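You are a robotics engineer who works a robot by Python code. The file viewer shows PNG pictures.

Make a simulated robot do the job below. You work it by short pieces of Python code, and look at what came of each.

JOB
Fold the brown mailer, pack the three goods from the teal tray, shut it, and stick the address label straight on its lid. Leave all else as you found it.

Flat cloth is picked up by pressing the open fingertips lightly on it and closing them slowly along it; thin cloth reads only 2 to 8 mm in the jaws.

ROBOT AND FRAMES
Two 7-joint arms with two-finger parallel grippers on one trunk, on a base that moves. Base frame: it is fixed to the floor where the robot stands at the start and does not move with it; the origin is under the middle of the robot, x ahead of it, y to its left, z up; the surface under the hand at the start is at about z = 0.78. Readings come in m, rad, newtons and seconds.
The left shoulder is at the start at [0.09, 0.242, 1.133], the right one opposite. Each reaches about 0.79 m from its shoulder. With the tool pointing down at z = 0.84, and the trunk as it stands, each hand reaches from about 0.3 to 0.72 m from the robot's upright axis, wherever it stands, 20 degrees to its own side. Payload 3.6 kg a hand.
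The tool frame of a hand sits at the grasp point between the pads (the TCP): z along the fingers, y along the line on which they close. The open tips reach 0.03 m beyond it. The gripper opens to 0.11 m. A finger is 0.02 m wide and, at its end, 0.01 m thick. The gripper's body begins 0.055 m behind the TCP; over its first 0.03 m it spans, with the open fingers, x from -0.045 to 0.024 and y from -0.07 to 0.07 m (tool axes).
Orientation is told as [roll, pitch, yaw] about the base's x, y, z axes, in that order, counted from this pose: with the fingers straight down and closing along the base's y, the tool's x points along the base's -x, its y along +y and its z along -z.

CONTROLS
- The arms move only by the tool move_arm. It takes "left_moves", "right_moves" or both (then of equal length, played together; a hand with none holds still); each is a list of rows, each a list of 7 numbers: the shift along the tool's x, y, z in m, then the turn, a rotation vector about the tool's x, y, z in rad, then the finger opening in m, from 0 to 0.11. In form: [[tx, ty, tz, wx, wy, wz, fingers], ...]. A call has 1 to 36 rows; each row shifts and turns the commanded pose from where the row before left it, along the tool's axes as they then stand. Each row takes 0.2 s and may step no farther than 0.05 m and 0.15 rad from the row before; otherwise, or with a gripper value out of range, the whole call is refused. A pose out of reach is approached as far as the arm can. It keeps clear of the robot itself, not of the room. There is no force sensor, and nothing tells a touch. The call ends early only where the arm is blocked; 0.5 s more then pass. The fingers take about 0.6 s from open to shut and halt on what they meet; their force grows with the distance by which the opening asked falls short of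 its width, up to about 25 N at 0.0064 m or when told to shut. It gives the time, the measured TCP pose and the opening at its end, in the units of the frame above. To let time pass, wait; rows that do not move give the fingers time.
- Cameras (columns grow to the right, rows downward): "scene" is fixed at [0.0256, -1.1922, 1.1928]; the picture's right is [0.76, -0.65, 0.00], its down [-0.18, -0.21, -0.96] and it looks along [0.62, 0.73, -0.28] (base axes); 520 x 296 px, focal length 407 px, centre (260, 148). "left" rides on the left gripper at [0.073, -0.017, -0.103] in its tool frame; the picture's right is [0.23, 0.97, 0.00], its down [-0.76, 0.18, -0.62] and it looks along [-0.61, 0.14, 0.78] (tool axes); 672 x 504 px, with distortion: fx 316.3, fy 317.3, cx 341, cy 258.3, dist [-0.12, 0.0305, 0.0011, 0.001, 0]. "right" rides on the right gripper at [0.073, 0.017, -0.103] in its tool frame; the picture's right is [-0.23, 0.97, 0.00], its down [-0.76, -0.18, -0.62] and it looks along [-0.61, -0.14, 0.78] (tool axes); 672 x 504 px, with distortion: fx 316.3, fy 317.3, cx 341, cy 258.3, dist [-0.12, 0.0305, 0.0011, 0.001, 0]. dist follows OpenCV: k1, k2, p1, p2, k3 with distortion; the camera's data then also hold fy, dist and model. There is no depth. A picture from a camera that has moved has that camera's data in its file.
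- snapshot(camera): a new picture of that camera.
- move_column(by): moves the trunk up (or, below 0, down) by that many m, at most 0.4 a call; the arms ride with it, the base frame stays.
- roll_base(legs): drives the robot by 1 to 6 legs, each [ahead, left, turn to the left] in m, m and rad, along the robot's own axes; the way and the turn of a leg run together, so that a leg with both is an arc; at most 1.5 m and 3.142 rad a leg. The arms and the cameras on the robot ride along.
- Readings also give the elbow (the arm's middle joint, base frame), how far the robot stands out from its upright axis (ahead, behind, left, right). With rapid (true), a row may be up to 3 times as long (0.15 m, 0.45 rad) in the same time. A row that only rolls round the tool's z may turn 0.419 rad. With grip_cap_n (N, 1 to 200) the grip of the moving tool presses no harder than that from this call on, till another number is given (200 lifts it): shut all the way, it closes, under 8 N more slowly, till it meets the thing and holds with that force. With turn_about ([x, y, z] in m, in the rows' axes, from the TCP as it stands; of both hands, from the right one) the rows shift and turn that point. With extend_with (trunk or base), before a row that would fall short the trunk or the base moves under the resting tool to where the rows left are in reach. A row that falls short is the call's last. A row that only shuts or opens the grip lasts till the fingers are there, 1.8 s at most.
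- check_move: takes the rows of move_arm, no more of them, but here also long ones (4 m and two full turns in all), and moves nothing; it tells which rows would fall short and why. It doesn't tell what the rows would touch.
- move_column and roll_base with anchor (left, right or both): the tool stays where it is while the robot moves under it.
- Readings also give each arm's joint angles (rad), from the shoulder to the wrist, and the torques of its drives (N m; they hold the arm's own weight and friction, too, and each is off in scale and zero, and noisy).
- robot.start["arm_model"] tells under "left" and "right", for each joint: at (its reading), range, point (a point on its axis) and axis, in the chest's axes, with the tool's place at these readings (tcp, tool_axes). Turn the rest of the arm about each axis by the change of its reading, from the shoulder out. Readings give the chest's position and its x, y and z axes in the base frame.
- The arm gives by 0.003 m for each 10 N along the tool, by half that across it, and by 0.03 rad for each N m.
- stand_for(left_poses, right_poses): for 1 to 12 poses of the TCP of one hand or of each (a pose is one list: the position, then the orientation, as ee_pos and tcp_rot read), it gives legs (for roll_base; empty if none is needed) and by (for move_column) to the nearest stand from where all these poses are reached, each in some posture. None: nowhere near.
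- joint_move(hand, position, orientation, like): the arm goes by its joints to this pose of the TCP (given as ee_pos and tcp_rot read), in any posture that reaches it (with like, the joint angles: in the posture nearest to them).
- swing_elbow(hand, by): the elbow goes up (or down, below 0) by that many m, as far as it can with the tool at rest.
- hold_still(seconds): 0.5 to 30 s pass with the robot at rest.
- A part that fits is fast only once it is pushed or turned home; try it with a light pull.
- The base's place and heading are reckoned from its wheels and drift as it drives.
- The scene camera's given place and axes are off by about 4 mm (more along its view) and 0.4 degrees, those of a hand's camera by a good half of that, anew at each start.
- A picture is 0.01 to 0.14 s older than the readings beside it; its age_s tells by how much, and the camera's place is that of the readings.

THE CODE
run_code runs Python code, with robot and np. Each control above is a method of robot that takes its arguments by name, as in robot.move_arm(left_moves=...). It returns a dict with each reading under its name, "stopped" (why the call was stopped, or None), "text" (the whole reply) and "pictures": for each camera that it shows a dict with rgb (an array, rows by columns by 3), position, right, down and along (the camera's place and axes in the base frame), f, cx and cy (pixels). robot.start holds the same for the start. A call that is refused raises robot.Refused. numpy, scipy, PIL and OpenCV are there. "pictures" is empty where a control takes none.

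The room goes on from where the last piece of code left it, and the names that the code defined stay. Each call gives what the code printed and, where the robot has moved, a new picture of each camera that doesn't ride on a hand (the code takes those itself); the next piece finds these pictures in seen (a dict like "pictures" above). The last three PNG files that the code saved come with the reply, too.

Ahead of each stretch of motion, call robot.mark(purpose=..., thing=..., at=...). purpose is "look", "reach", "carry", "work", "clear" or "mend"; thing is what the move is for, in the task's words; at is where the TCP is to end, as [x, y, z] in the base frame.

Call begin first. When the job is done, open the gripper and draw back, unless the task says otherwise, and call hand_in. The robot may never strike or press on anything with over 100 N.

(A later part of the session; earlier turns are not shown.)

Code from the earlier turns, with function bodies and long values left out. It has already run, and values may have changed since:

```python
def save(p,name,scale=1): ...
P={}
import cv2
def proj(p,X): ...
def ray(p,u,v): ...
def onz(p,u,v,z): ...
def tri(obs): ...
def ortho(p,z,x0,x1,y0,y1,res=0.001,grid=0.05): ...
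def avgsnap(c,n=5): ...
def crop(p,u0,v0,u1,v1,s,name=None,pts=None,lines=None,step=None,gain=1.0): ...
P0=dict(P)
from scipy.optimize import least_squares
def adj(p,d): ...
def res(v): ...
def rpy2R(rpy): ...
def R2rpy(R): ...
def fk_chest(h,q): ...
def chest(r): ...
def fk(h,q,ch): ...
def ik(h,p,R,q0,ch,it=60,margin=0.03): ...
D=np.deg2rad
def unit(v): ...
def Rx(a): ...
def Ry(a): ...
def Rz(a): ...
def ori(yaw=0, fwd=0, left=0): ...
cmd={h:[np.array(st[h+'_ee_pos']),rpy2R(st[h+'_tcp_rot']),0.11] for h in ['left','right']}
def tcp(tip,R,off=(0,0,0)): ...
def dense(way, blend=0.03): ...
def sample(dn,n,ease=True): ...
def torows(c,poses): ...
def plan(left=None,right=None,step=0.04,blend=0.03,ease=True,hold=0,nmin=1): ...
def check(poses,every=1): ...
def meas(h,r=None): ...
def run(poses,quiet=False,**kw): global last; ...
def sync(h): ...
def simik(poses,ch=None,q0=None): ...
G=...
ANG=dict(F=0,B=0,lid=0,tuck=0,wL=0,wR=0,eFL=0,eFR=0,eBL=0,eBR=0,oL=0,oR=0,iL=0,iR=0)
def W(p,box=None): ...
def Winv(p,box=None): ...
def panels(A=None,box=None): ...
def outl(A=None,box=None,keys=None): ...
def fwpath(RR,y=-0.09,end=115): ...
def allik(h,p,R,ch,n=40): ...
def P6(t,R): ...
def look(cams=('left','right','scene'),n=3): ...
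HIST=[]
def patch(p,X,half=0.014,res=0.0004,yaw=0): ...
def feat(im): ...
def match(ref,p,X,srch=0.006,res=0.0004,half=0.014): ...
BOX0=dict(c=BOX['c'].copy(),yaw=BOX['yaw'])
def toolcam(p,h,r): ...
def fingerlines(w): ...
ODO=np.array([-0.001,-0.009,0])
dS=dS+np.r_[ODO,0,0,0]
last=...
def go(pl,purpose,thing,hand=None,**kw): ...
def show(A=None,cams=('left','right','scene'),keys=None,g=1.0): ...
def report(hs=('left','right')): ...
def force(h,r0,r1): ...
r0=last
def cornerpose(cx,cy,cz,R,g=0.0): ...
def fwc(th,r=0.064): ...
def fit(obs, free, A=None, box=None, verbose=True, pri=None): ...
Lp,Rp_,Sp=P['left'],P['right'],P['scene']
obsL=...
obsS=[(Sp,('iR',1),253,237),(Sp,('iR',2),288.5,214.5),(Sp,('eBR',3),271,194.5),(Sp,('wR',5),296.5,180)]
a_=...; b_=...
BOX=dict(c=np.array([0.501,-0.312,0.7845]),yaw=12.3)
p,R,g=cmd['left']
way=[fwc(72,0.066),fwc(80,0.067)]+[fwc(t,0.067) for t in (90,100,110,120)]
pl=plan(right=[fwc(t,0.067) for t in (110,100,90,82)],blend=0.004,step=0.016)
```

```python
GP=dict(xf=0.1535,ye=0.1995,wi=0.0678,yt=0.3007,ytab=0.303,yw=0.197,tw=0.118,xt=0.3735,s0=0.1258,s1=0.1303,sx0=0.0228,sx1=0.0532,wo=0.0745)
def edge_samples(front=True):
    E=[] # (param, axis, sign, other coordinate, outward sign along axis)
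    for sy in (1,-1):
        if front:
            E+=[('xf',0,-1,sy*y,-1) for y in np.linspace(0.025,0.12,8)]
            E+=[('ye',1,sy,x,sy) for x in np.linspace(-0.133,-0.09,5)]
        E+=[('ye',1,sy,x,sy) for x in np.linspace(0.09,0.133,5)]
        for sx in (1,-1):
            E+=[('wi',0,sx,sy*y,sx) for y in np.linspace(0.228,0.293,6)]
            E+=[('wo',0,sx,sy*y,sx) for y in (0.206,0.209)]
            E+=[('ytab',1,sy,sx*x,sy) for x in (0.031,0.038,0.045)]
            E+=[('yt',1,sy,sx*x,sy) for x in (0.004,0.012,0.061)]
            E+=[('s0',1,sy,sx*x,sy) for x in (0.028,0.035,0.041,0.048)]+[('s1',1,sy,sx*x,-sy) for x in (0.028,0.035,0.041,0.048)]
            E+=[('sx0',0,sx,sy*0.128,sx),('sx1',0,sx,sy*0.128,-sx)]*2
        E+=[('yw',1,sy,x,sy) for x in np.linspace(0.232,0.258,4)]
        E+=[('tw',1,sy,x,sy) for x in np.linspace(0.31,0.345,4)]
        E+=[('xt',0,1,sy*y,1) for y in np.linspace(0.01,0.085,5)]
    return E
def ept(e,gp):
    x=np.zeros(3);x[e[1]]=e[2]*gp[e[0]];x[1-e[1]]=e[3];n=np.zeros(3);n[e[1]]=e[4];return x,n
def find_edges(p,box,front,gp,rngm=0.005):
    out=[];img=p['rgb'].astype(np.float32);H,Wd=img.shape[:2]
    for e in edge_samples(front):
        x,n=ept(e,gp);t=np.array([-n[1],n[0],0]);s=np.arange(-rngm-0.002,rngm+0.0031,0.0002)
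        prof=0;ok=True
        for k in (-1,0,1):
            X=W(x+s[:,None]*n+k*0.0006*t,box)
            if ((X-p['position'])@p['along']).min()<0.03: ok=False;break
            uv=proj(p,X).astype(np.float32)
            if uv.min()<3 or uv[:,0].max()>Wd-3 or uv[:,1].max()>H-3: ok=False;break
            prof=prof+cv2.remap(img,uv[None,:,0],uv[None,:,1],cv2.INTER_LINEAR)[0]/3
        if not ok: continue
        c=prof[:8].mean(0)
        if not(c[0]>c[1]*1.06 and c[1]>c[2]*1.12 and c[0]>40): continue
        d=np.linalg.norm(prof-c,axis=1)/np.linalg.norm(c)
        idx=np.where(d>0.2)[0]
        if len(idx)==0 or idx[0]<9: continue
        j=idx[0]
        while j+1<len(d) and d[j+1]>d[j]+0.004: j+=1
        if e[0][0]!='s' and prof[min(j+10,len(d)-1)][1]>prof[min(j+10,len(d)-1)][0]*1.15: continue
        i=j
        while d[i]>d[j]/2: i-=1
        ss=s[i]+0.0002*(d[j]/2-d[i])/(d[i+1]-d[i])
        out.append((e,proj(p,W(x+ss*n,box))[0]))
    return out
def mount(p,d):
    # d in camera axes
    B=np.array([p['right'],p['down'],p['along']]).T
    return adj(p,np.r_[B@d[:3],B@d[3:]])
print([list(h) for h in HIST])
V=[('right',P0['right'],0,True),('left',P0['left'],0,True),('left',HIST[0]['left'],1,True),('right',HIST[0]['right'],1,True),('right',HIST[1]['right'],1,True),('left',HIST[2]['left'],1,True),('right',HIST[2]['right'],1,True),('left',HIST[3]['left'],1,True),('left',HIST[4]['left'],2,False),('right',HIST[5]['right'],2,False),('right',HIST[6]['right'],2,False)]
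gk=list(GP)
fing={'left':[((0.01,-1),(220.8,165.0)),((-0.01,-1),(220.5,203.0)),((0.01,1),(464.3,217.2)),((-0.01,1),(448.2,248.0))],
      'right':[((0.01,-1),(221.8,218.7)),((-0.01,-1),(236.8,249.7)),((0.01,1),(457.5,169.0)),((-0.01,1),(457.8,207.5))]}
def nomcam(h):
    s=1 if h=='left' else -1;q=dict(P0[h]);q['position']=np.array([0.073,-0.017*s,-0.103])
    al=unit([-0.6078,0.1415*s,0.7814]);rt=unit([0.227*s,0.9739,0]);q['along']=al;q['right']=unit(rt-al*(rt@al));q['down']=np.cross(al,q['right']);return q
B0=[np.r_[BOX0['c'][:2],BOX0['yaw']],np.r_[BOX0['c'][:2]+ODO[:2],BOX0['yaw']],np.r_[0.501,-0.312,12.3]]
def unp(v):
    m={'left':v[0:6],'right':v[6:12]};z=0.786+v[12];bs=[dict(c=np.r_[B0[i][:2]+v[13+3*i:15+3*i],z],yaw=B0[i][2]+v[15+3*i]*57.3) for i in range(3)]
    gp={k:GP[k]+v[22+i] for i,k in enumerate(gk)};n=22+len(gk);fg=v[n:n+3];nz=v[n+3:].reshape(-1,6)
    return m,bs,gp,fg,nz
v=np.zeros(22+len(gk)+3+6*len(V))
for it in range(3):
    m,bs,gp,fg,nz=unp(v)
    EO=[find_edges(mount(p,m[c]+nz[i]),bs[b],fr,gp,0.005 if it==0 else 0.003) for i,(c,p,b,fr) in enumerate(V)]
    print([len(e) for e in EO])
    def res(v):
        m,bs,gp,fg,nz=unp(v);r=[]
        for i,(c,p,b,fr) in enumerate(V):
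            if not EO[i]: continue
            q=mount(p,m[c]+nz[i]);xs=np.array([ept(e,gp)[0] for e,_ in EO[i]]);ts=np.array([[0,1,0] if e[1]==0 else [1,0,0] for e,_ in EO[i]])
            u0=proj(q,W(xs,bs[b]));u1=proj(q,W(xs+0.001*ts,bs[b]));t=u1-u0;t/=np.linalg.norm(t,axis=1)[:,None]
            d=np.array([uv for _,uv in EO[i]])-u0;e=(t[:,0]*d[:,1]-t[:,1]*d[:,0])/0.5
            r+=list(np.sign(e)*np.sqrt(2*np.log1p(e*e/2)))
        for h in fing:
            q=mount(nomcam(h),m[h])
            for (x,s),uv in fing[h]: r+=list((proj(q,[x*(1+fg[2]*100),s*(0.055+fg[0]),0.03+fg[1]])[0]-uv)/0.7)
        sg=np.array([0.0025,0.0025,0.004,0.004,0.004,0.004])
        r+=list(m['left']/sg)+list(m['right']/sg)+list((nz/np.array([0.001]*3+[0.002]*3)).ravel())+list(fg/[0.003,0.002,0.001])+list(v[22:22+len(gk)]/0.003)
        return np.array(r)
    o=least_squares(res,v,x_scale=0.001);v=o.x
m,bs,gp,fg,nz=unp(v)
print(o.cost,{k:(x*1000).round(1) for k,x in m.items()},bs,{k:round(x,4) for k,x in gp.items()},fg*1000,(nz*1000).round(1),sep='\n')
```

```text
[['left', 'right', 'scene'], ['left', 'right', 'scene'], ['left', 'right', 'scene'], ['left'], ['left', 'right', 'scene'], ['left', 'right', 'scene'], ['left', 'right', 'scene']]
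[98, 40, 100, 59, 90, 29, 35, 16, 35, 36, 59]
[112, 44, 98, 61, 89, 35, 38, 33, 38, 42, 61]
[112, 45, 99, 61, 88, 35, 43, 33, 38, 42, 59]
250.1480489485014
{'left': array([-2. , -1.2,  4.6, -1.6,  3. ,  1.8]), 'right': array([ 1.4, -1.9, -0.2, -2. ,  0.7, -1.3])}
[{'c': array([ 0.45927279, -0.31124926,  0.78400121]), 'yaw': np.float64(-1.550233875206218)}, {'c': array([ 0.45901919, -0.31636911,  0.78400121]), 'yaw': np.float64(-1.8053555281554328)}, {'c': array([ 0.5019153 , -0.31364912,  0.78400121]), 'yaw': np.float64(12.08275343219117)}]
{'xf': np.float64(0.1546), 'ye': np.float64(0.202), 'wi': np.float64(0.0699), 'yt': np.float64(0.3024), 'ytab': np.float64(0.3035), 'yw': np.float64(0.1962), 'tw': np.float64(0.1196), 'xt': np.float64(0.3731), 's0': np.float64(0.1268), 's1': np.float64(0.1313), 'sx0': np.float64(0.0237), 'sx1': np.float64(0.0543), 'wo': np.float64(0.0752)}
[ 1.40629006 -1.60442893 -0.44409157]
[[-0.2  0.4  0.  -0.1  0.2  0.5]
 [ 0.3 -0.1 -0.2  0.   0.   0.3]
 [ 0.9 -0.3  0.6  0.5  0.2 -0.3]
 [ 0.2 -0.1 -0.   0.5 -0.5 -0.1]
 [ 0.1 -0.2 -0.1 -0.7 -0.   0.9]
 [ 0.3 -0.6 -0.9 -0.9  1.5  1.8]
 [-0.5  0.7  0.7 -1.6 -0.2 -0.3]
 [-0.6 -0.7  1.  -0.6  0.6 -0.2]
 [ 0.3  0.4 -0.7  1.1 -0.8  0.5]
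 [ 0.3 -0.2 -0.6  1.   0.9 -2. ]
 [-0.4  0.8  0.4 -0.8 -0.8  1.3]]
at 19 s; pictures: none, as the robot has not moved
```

```python
MNT=m;GP=gp;BOX1=bs[1];BOX=dict(c=bs[2]['c'].copy(),yaw=float(bs[2]['yaw']))
G.update(a=0.075,b=0.1336,be=0.1312,hf=0.0796,hb=0.080,ld=0.1445,lw=0.1245,tw=0.1196,th=0.0736,ho=0.083,sp=0.005,hi=0.0808,wi=0.0699)
import inspect
_old=panels
def panels(A=None,box=None):
    A={**ANG,**(A or {})};g=G;out={}
    ex,ey,ez=np.eye(3)
    def child(o,u,n,ang):
        c,s=np.cos(D(ang)),np.sin(D(ang));return o,c*u+s*n,-s*u+c*n
    def poly(o,u,v,pts): return np.array([o+u*a+v*b for a,b in pts])
    out['base']=poly(0*ex,ex,ey,[(-g['a'],-g['b']),(g['a'],-g['b']),(g['a'],g['b']),(-g['a'],g['b'])])
    for k,sx,hh in (('F',-1,g['hf']),('B',1,g['hb'])):
        o,u,n=child(sx*g['a']*ex,sx*ex,ez,A[k])
        out[k]=poly(o,u,ey,[(0,-g['be']),(hh,-g['be']),(hh,g['be']),(0,g['be'])])
        for s,sy in (('L',1),('R',-1)):
            o2,u2,n2=child(o+sy*g['be']*ey,sy*ey,n,A['e'+k+s])
            out['e'+k+s]=poly(o2,u2,u,[(0,0.002),(0.066,0.002),(0.0708,0.007),(0.0708,0.064),(0.046,0.0775),(0,0.0775)])
        if k=='B':
            o1,u1,n1=child(o+u*hh,u,n,A['lid'])
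            out['lid']=poly(o1,u1,ey,[(0,-g['lw']),(g['ld'],-g['lw']),(g['ld'],g['lw']),(0,g['lw'])])
            for s,sy in (('L',1),('R',-1)):
                o2,u2,n2=child(o1+sy*g['lw']*ey,sy*ey,n1,A['w'+s])
                out['w'+s]=poly(o2,u2,u1,[(0,0.002),(0.02,0.009),(0.04,0.025),(0.056,0.044),(0.072,0.068),(0.072,0.112),(0,0.137)])
            o2,u2,n2=child(o1+u1*g['ld'],u1,n1,A['tuck'])
            t,w=g['th'],g['tw']
            out['tuck']=poly(o2,u2,ey,[(0,-w),(t-0.02,-w),(t-0.006,-w+0.006),(t,-w+0.02),(t,w-0.02),(t-0.006,w-0.006),(t-0.02,w),(0,w)])
    for s,sy in (('L',1),('R',-1)):
        o,u,n=child(sy*g['b']*ey,sy*ey,ez,A['o'+s])
        out['o'+s]=poly(o,u,ex,[(0,-g['a']),(g['ho'],-g['a']),(g['ho'],g['a']),(0,g['a'])])
        o1,u1,n1=child(o+u*g['ho'],u,n,A['i'+s]/2)
        o2,u2,n2=child(o1+u1*g['sp'],u1,n1,A['i'+s]/2)
        out['i'+s]=poly(o2,u2,ex,[(0,-g['wi']),(g['hi'],-g['wi']),(g['hi'],g['wi']),(0,g['wi'])])
    return {k:W(v,box) for k,v in out.items()}
# scene camera from corner picks (flat blank, both poses)
pk=[(BOX1,(-GP['wi'],-GP['yt']),203,255.3),(BOX1,(GP['wi'],-GP['yt']),258.7,233.8),(BOX1,(-GP['wi'],GP['yt']),97.3,171.3),(BOX1,(GP['wi'],GP['yt']),140.7,162.2),
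(BOX1,(-0.039,-0.129),173.4,218.7),(BOX1,(0.039,-0.129),203.6,209.3),(BOX1,(-0.039,0.129),129.7,185.1),(BOX1,(0.039,0.129),155.5,179.0),(BOX1,(-0.075,-0.1325),159.7,224.5),(BOX1,(-0.075,0.1325),115.5,188.2),(BOX1,(0.155,-0.1265),243,197),(BOX1,(0.155,0.1265),191.5,171),(BOX1,(0.2995,-0.122),283,183.7),(BOX1,(-0.1546,-0.1312),124.7,235.3),
(BOX,(-GP['wi'],-GP['yt']),252.8,237.2),(BOX,(GP['wi'],-GP['yt']),288.8,214.3),(BOX,(0.039,-0.129),224.9,199.5),(BOX,(0.2995,-0.122),280.5,171.7)]
def res(d):
    q=adj(P0['scene'],d);return np.r_[np.concatenate([proj(q,W((*x,0),b))[0]-[u,v] for b,x,u,v in pk])/0.4,(d[:3]-[0,-0.005,0])/0.007,d[3:]/0.008]
o=least_squares(res,dS);dS=o.x;print(dS.round(4),(res(dS)[:-6]*0.4).round(1))
def look(cams=('left','right','scene'),n=3):
    for c in cams:
        p=avgsnap(c,n);P[c]=adj(p,dS) if c=='scene' else mount(p,MNT[c])
    HIST.append({c:P[c] for c in cams})
look()
Rp_,Sp=P['right'],P['scene']
a_,b_=fit([(Rp_,('F',1,2),430,212.5),(Rp_,('F',1,2),600,145),(Rp_,('F',1),227.5,296),(Rp_,('eFR',3),111,318)],['F','eFR'],A=dict(F=82))
crop(Rp_,0,0,672,400,2,'b.png',lines=outl(a_,b_));crop(Sp,140,120,320,260,7,'c.png',lines=outl(a_,b_),gain=1.3);crop(P['left'],0,0,672,400,2,'a.png',lines=outl(a_,b_))
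```

```text
[-0.0121 -0.0107  0.0074 -0.0078 -0.     -0.0081] [-0.6  0.4  0.9 -0.4 -0.6 -0.2  0.3 -0.2  0.5  0.2 -0.   0.4 -0.4  0.5
  0.3  0.3  0.2 -0.5  0.3  0.1 -0.9  0.2  0.5 -0.  -0.2  0.1 -0.3 -0.5
 -0.5  0.2  0.5 -0.4 -0.1  0.2  0.2 -0.3]
c [ 0.5019 -0.3136  0.784 ] yaw 12.08 {'F': np.float64(81.1), 'eFR': np.float64(-0.9)} res [[-0.3, 0.0], [1.3, 0.0], [1.2, 0.1], [-2.3, 3.6]]
at 19 s; pictures: b.png, c.png, a.png
```

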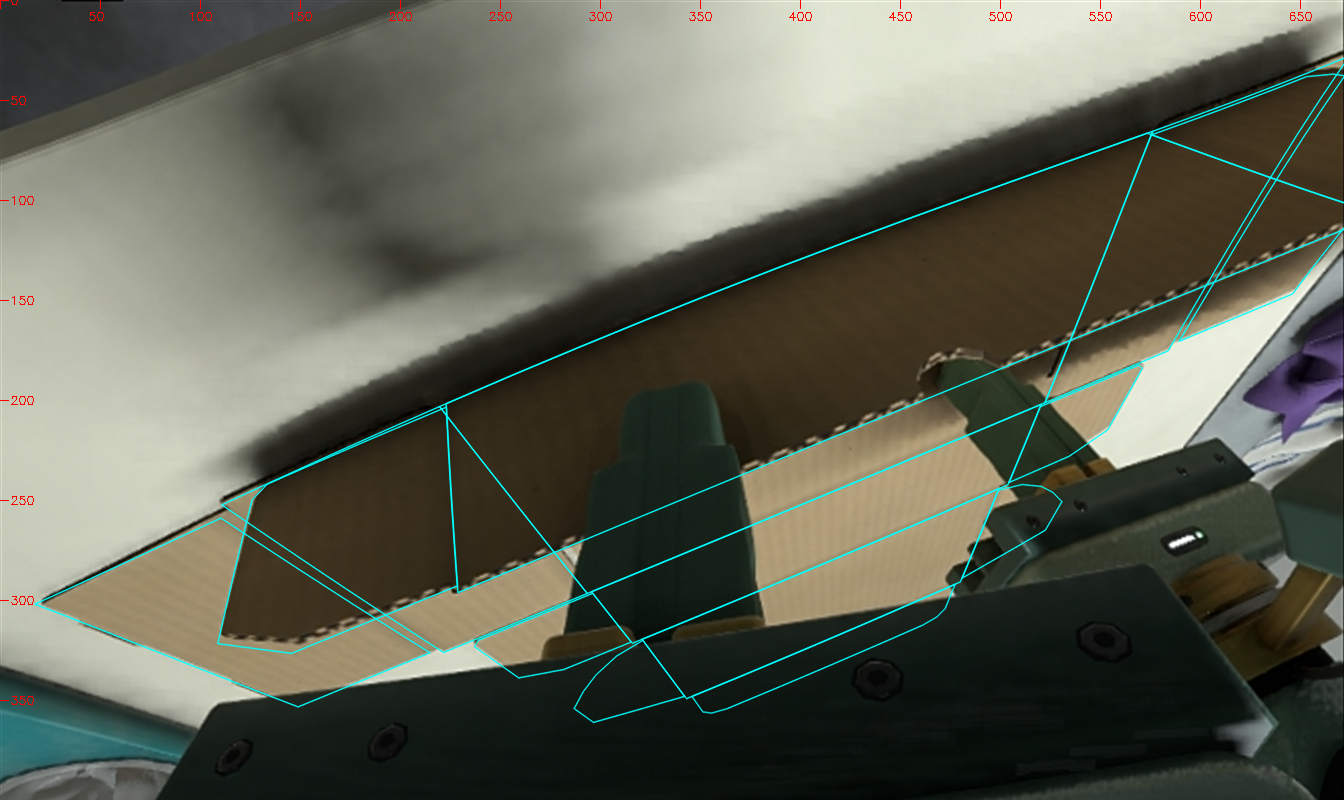

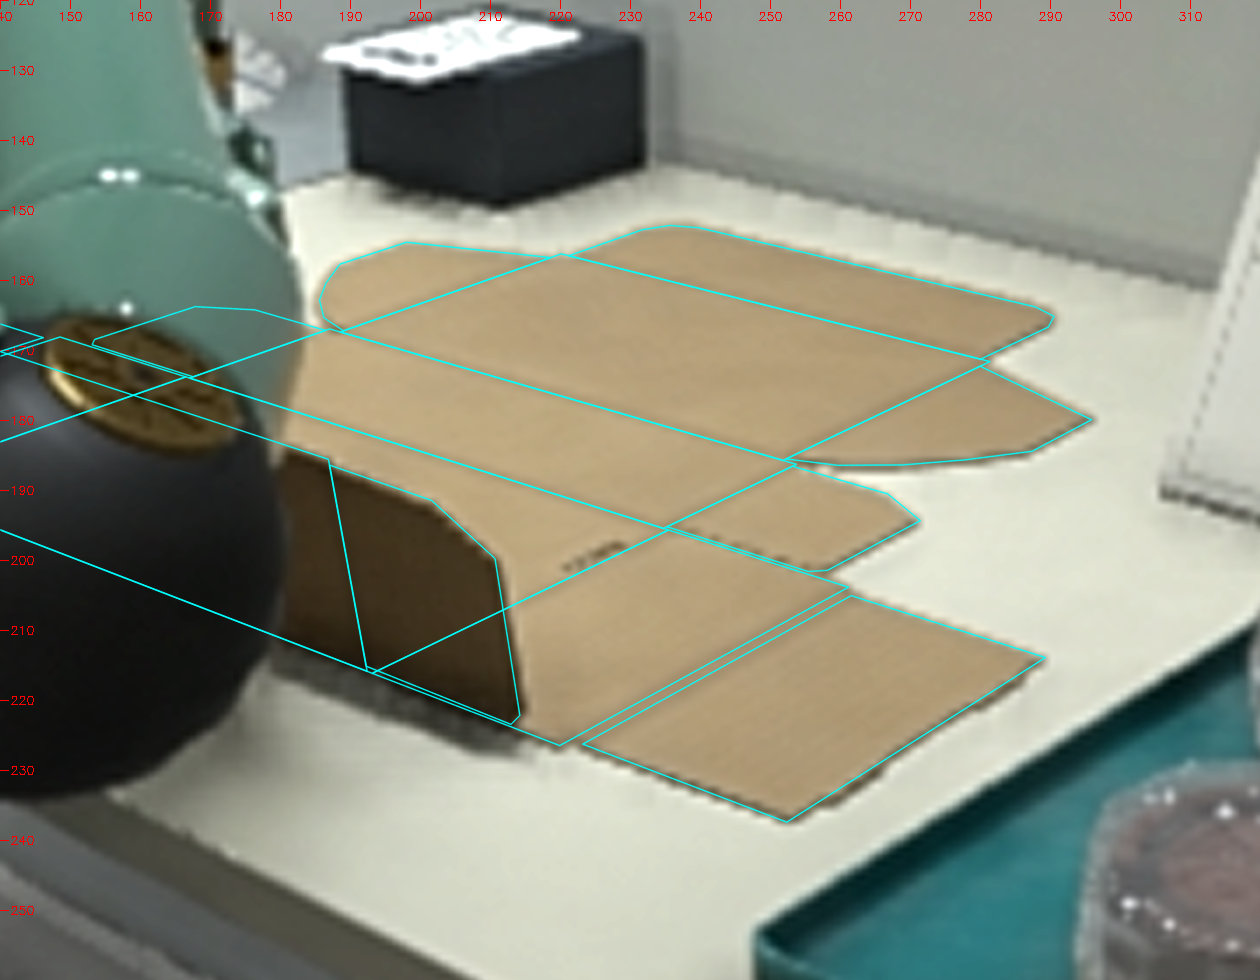

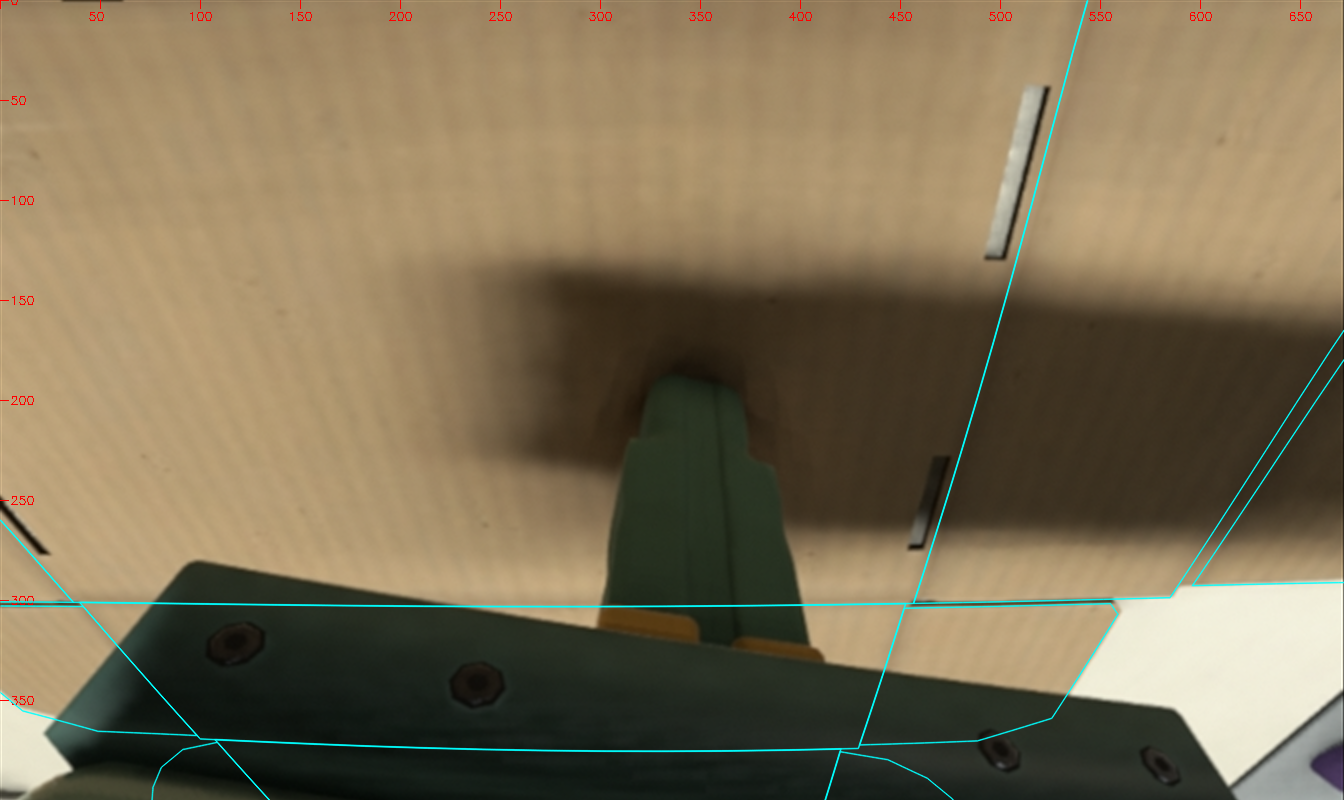

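```python
a=G['a'];p,R,g=cmd['right']
pl=plan(right=[(p+Rz(BOX['yaw'])@[-0.028,0,-0.002],R,g)],step=0.016)
if go(pl,'clear','front wall of the brown mailer'):
    show(dict(F=70),cams=('right','scene'))
```

```text
2 rows: every row is in reach
t 20.2
right tip(box) [-0.1234 -0.0693  0.0611] err mm [-0.8  0.3 -0.5] rot [ 0.1 -0.2  0.1] w 0.0 q [ 1.11  0.58 -1.19  2.22  1.49 -1.77  1.6 ] tau [11.9  1.   5.5  2.7 -0.1  0.2  0.1] elb [ 0.22 -0.73  0.97]
at 20 s; pictures: scene, b.png, c.png
```

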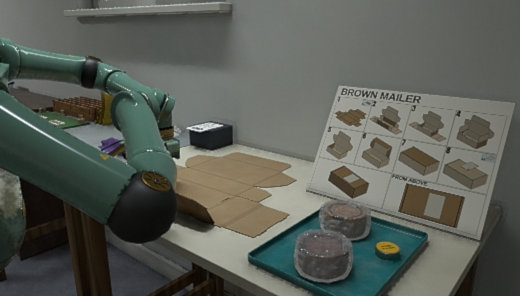

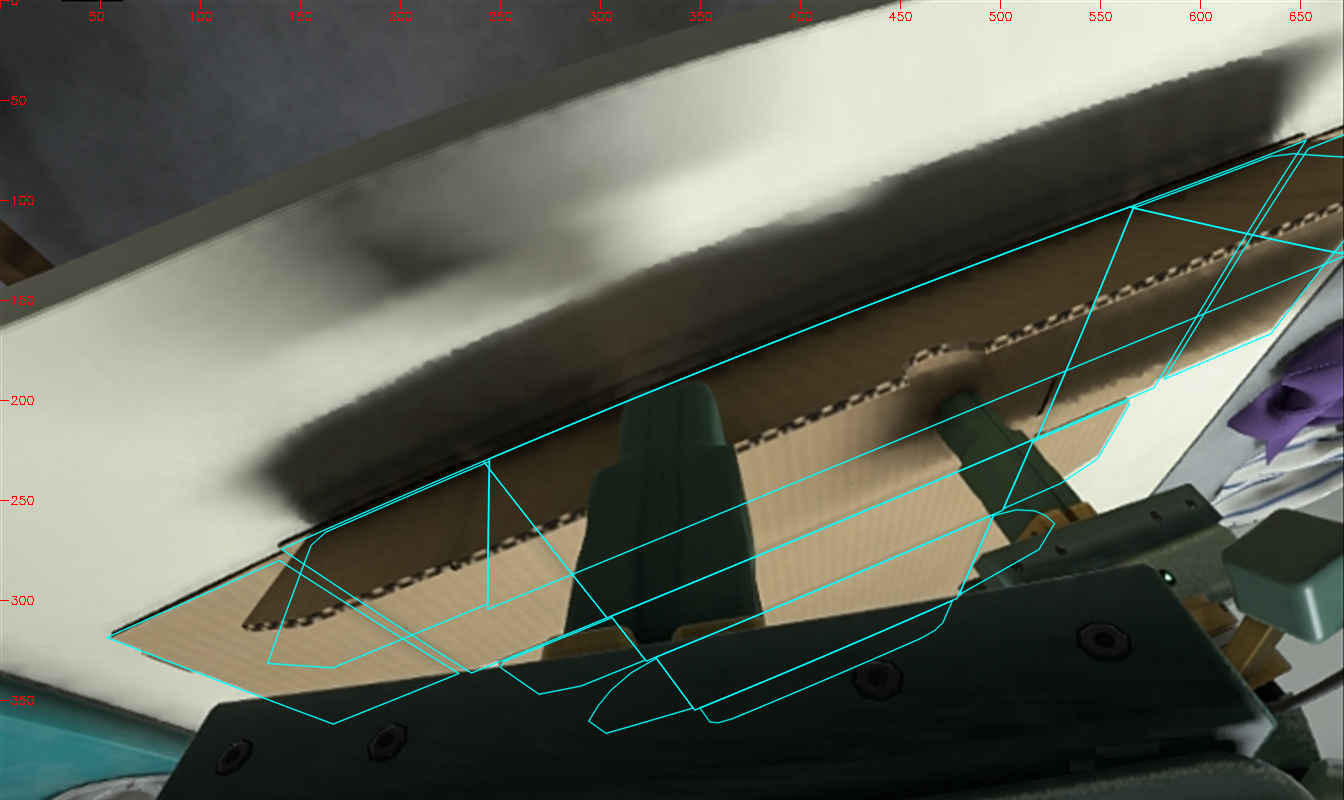

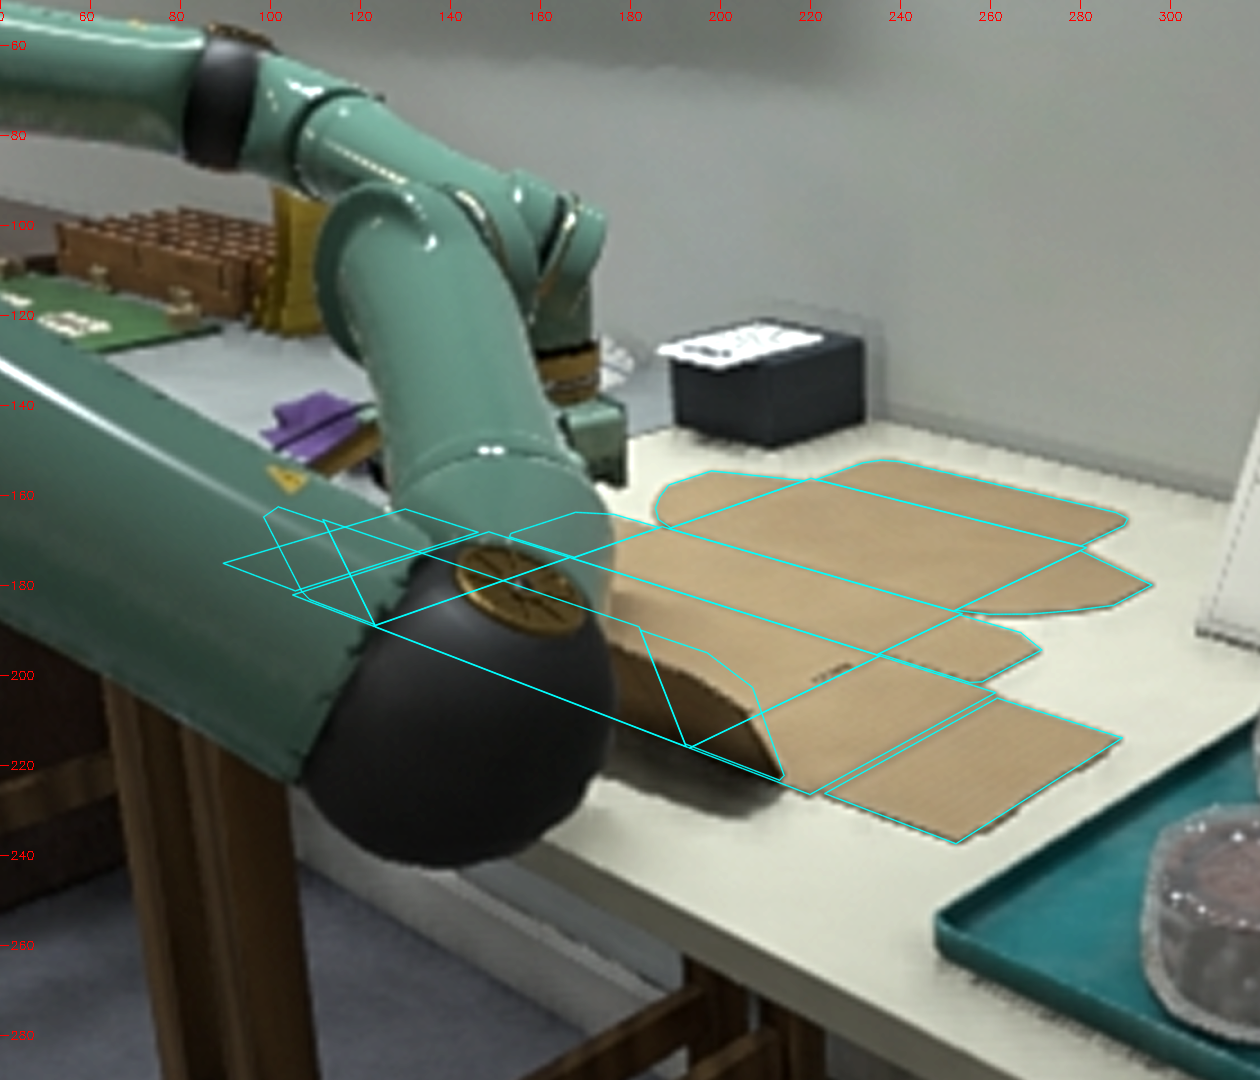

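```python
Rp_=P['right']
fit([(Rp_,('F',1,2),430,198.5),(Rp_,('F',1,2),600,130),(Rp_,('F',1),228,283)],['F'],A=dict(F=60))
p,R,g=cmd['right']
pl=plan(right=[(p+Rz(BOX['yaw'])@[-0.022,0,-0.008],R,g)],step=0.016)
if go(pl,'clear','front wall of the brown mailer'):
    show(dict(F=45),cams=('right','scene'))
```

```text
c [ 0.5019 -0.3136  0.784 ] yaw 12.08 {'F': np.float64(58.8)} res [[-0.2, 0.0], [-0.9, 0.0], [0.5, -1.4]]
2 rows: every row is in reach
t 21.0
right tip(box) [-0.1451 -0.0697  0.0532] err mm [-0.4  0.  -0.4] rot [ 0.1 -0.2  0.1] w 0.0 q [ 1.07  0.62 -1.21  2.28  1.45 -1.76  1.62] tau [11.1  1.5  5.2  2.8 -0.   0.2  0.1] elb [ 0.21 -0.74  0.97]
at 21 s; pictures: scene, b.png, c.png
```

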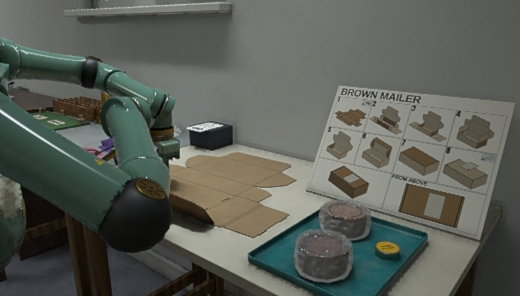

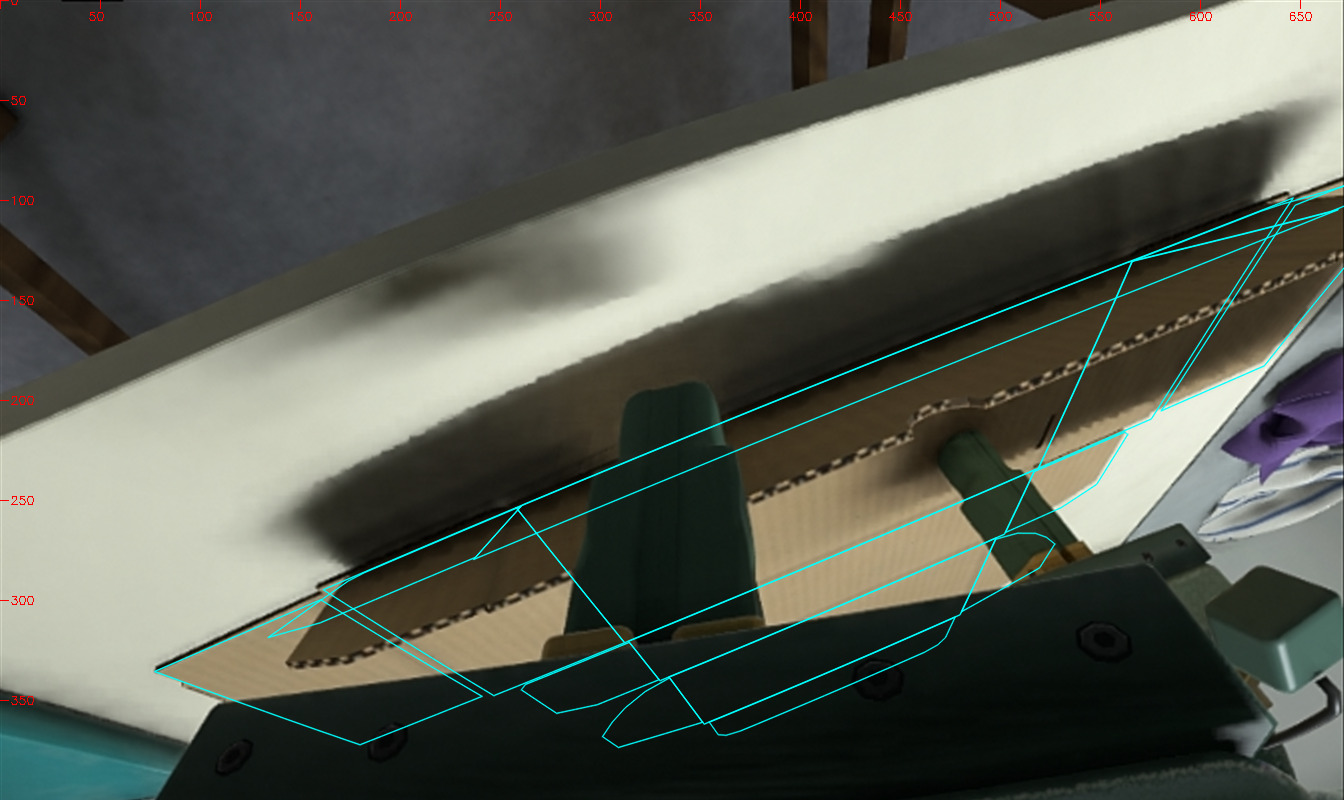

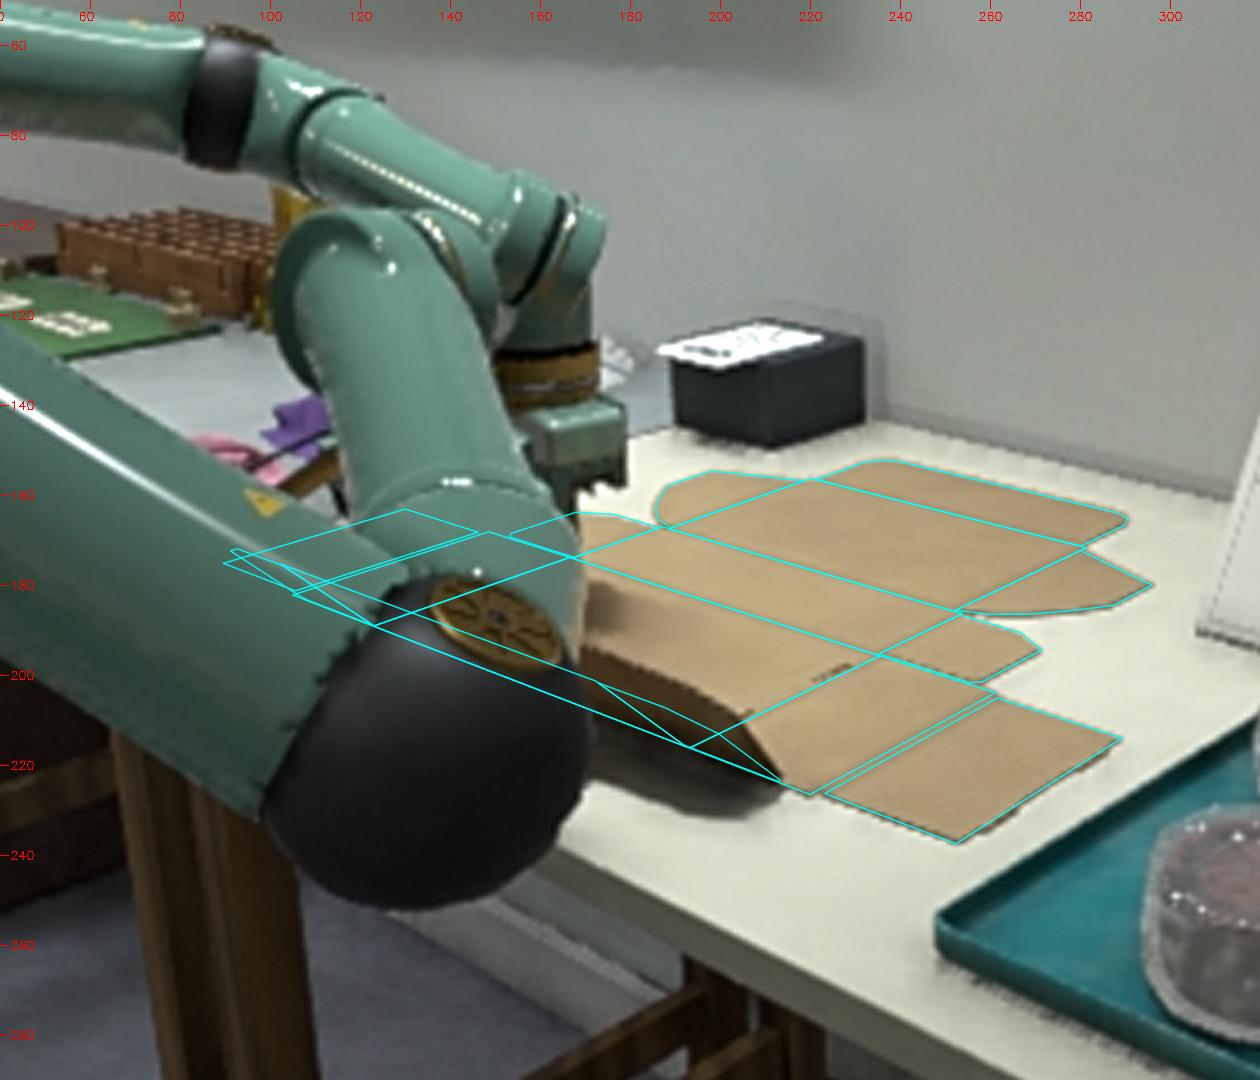

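```python
Rp_=P['right']
fit([(Rp_,('F',1,2),430,228),(Rp_,('F',1,2),600,158)],['F'],A=dict(F=60))
yy=-0.076
way=[fwc(t,0.067) for t in (66,80,90,100,110,120,130,140,150)]
pl=plan(right=way,blend=0.004,step=0.02)
if go(pl,'work','front wall of the brown mailer'):
    report(['left']);print(force('left',r0,last));show(dict(F=150),cams=('right','left'))
```

```text
c [ 0.5019 -0.3136  0.784 ] yaw 12.08 {'F': np.float64(55.1)} res [[-0.1, 0.0], [0.1, 0.0]]
8 rows: every row is in reach
t 23.1
right tip(box) [-0.0305 -0.0744  0.035 ] err mm [-3.7  0.   4.7] rot [ 0.2 -0.4  0.1] w 0.0 q [ 1.12  0.4  -1.15  1.8   1.44 -1.64  1.3 ] tau [10.1  1.5  2.9  0.3 -0.9 -0.3  0.2] elb [ 0.25 -0.69  0.96]
left tip(box) [ 0.0135  0.0682 -0.0018] err mm [1.1 0.2 8.2] rot [-0.1 -0.7 -0.4] w 0.0 q [ 1.56  0.61 -1.71  1.77  1.81 -1.61  1.86] tau [ 7.7 -2.4 -2.6  3.4  1.3  0.7 -0.1] elb [0.43 0.03 1.07]
[ 5.92557299  2.08097504 14.64675868]
at 24 s; pictures: scene, a.png, b.png
```

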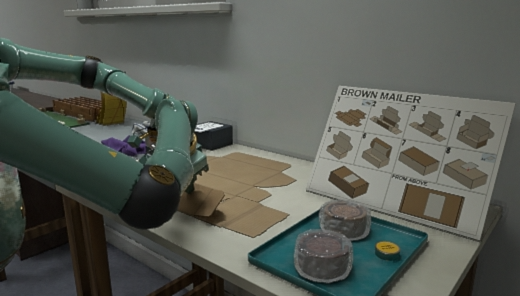

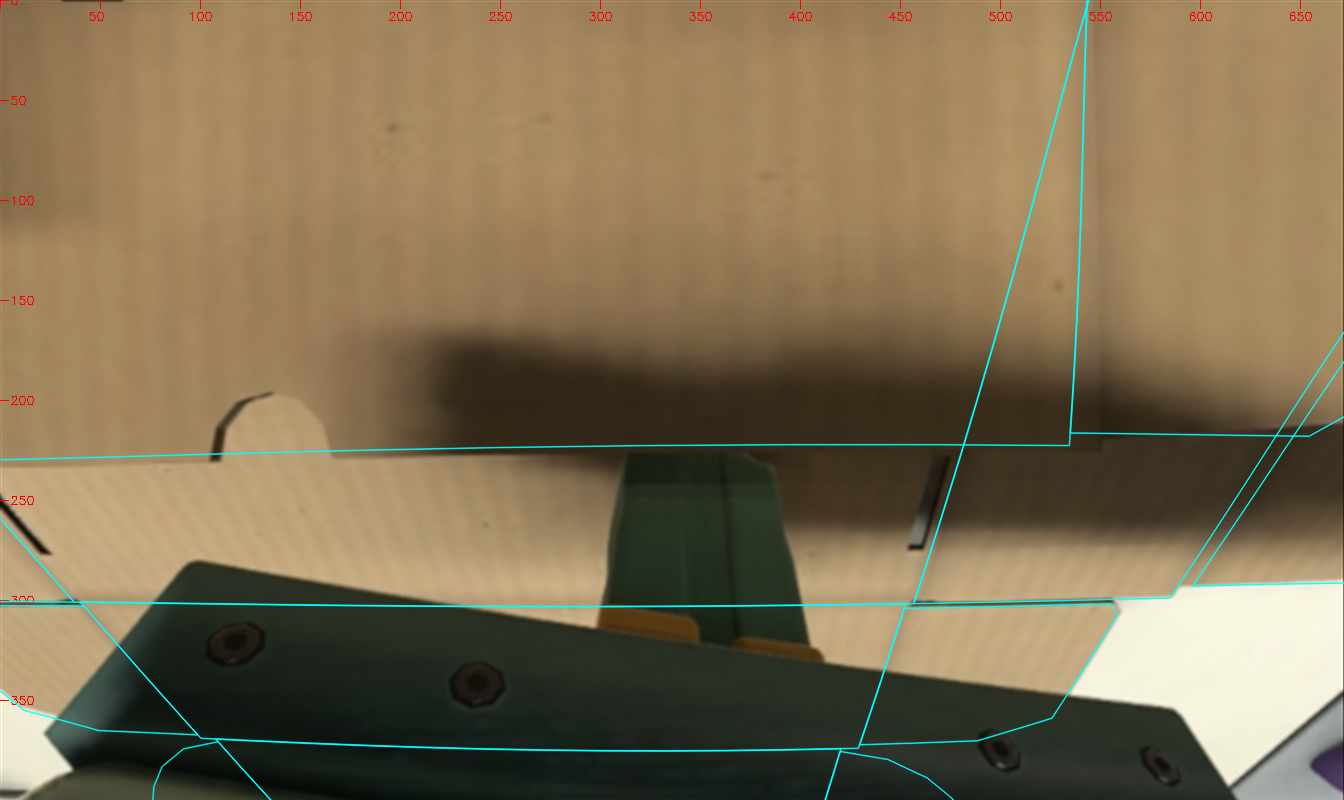

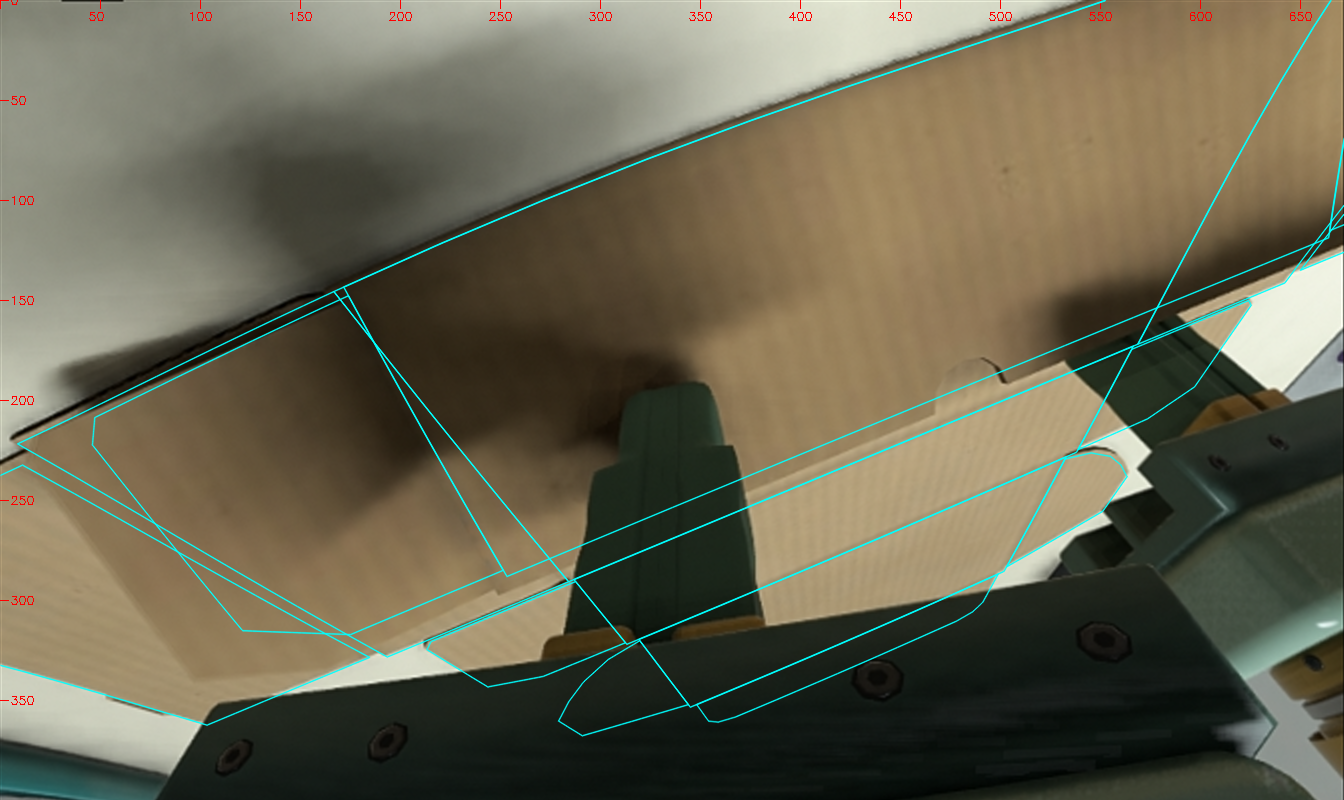

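```python
Rp_,Lp=P['right'],P['left']
fit([(Rp_,('F',1,2),430,220),(Rp_,('F',1,2),620,141),(Lp,('F',1,2),250,227.5),(Lp,('F',2),550,225),(Rp_,('F',1),249.5,297)],['F'],A=dict(F=145))
crop(Rp_,0,100,300,380,4,'a.png',lines=outl(dict(F=145)))
look(('scene',));crop(P['scene'],160,140,320,260,7,'c.png',lines=outl(dict(F=145)),gain=1.3)
pl=plan(right=[fwc(t,0.067) for t in (140,130,120,110,100,90,80,70)],blend=0.004,step=0.025)
if go(pl,'clear','front wall of the brown mailer'):
    look(('right','scene'));crop(P['right'],0,0,672,400,2,'b.png',lines=outl(dict(F=80)))
```

```text
c [ 0.5019 -0.3136  0.784 ] yaw 12.08 {'F': np.float64(144.2)} res [[-1.3, 0.0], [-1.7, 0.0], [4.0, 0.0], [-0.6, -2.4], [2.5, -1.6]]
5 rows: every row is in reach
t 25.2
right tip(box) [-0.1082 -0.0751  0.0575] err mm [ 0.4  0.3 -2.2] rot [-0.1 -0.1 -0. ] w 0.0 q [ 1.12  0.56 -1.18  2.15  1.49 -1.74  1.54] tau [12.6  0.5  5.5  2.7 -0.   0.1  0.1] elb [ 0.22 -0.73  0.97]
at 25 s; pictures: scene, a.png, c.png, b.png
```

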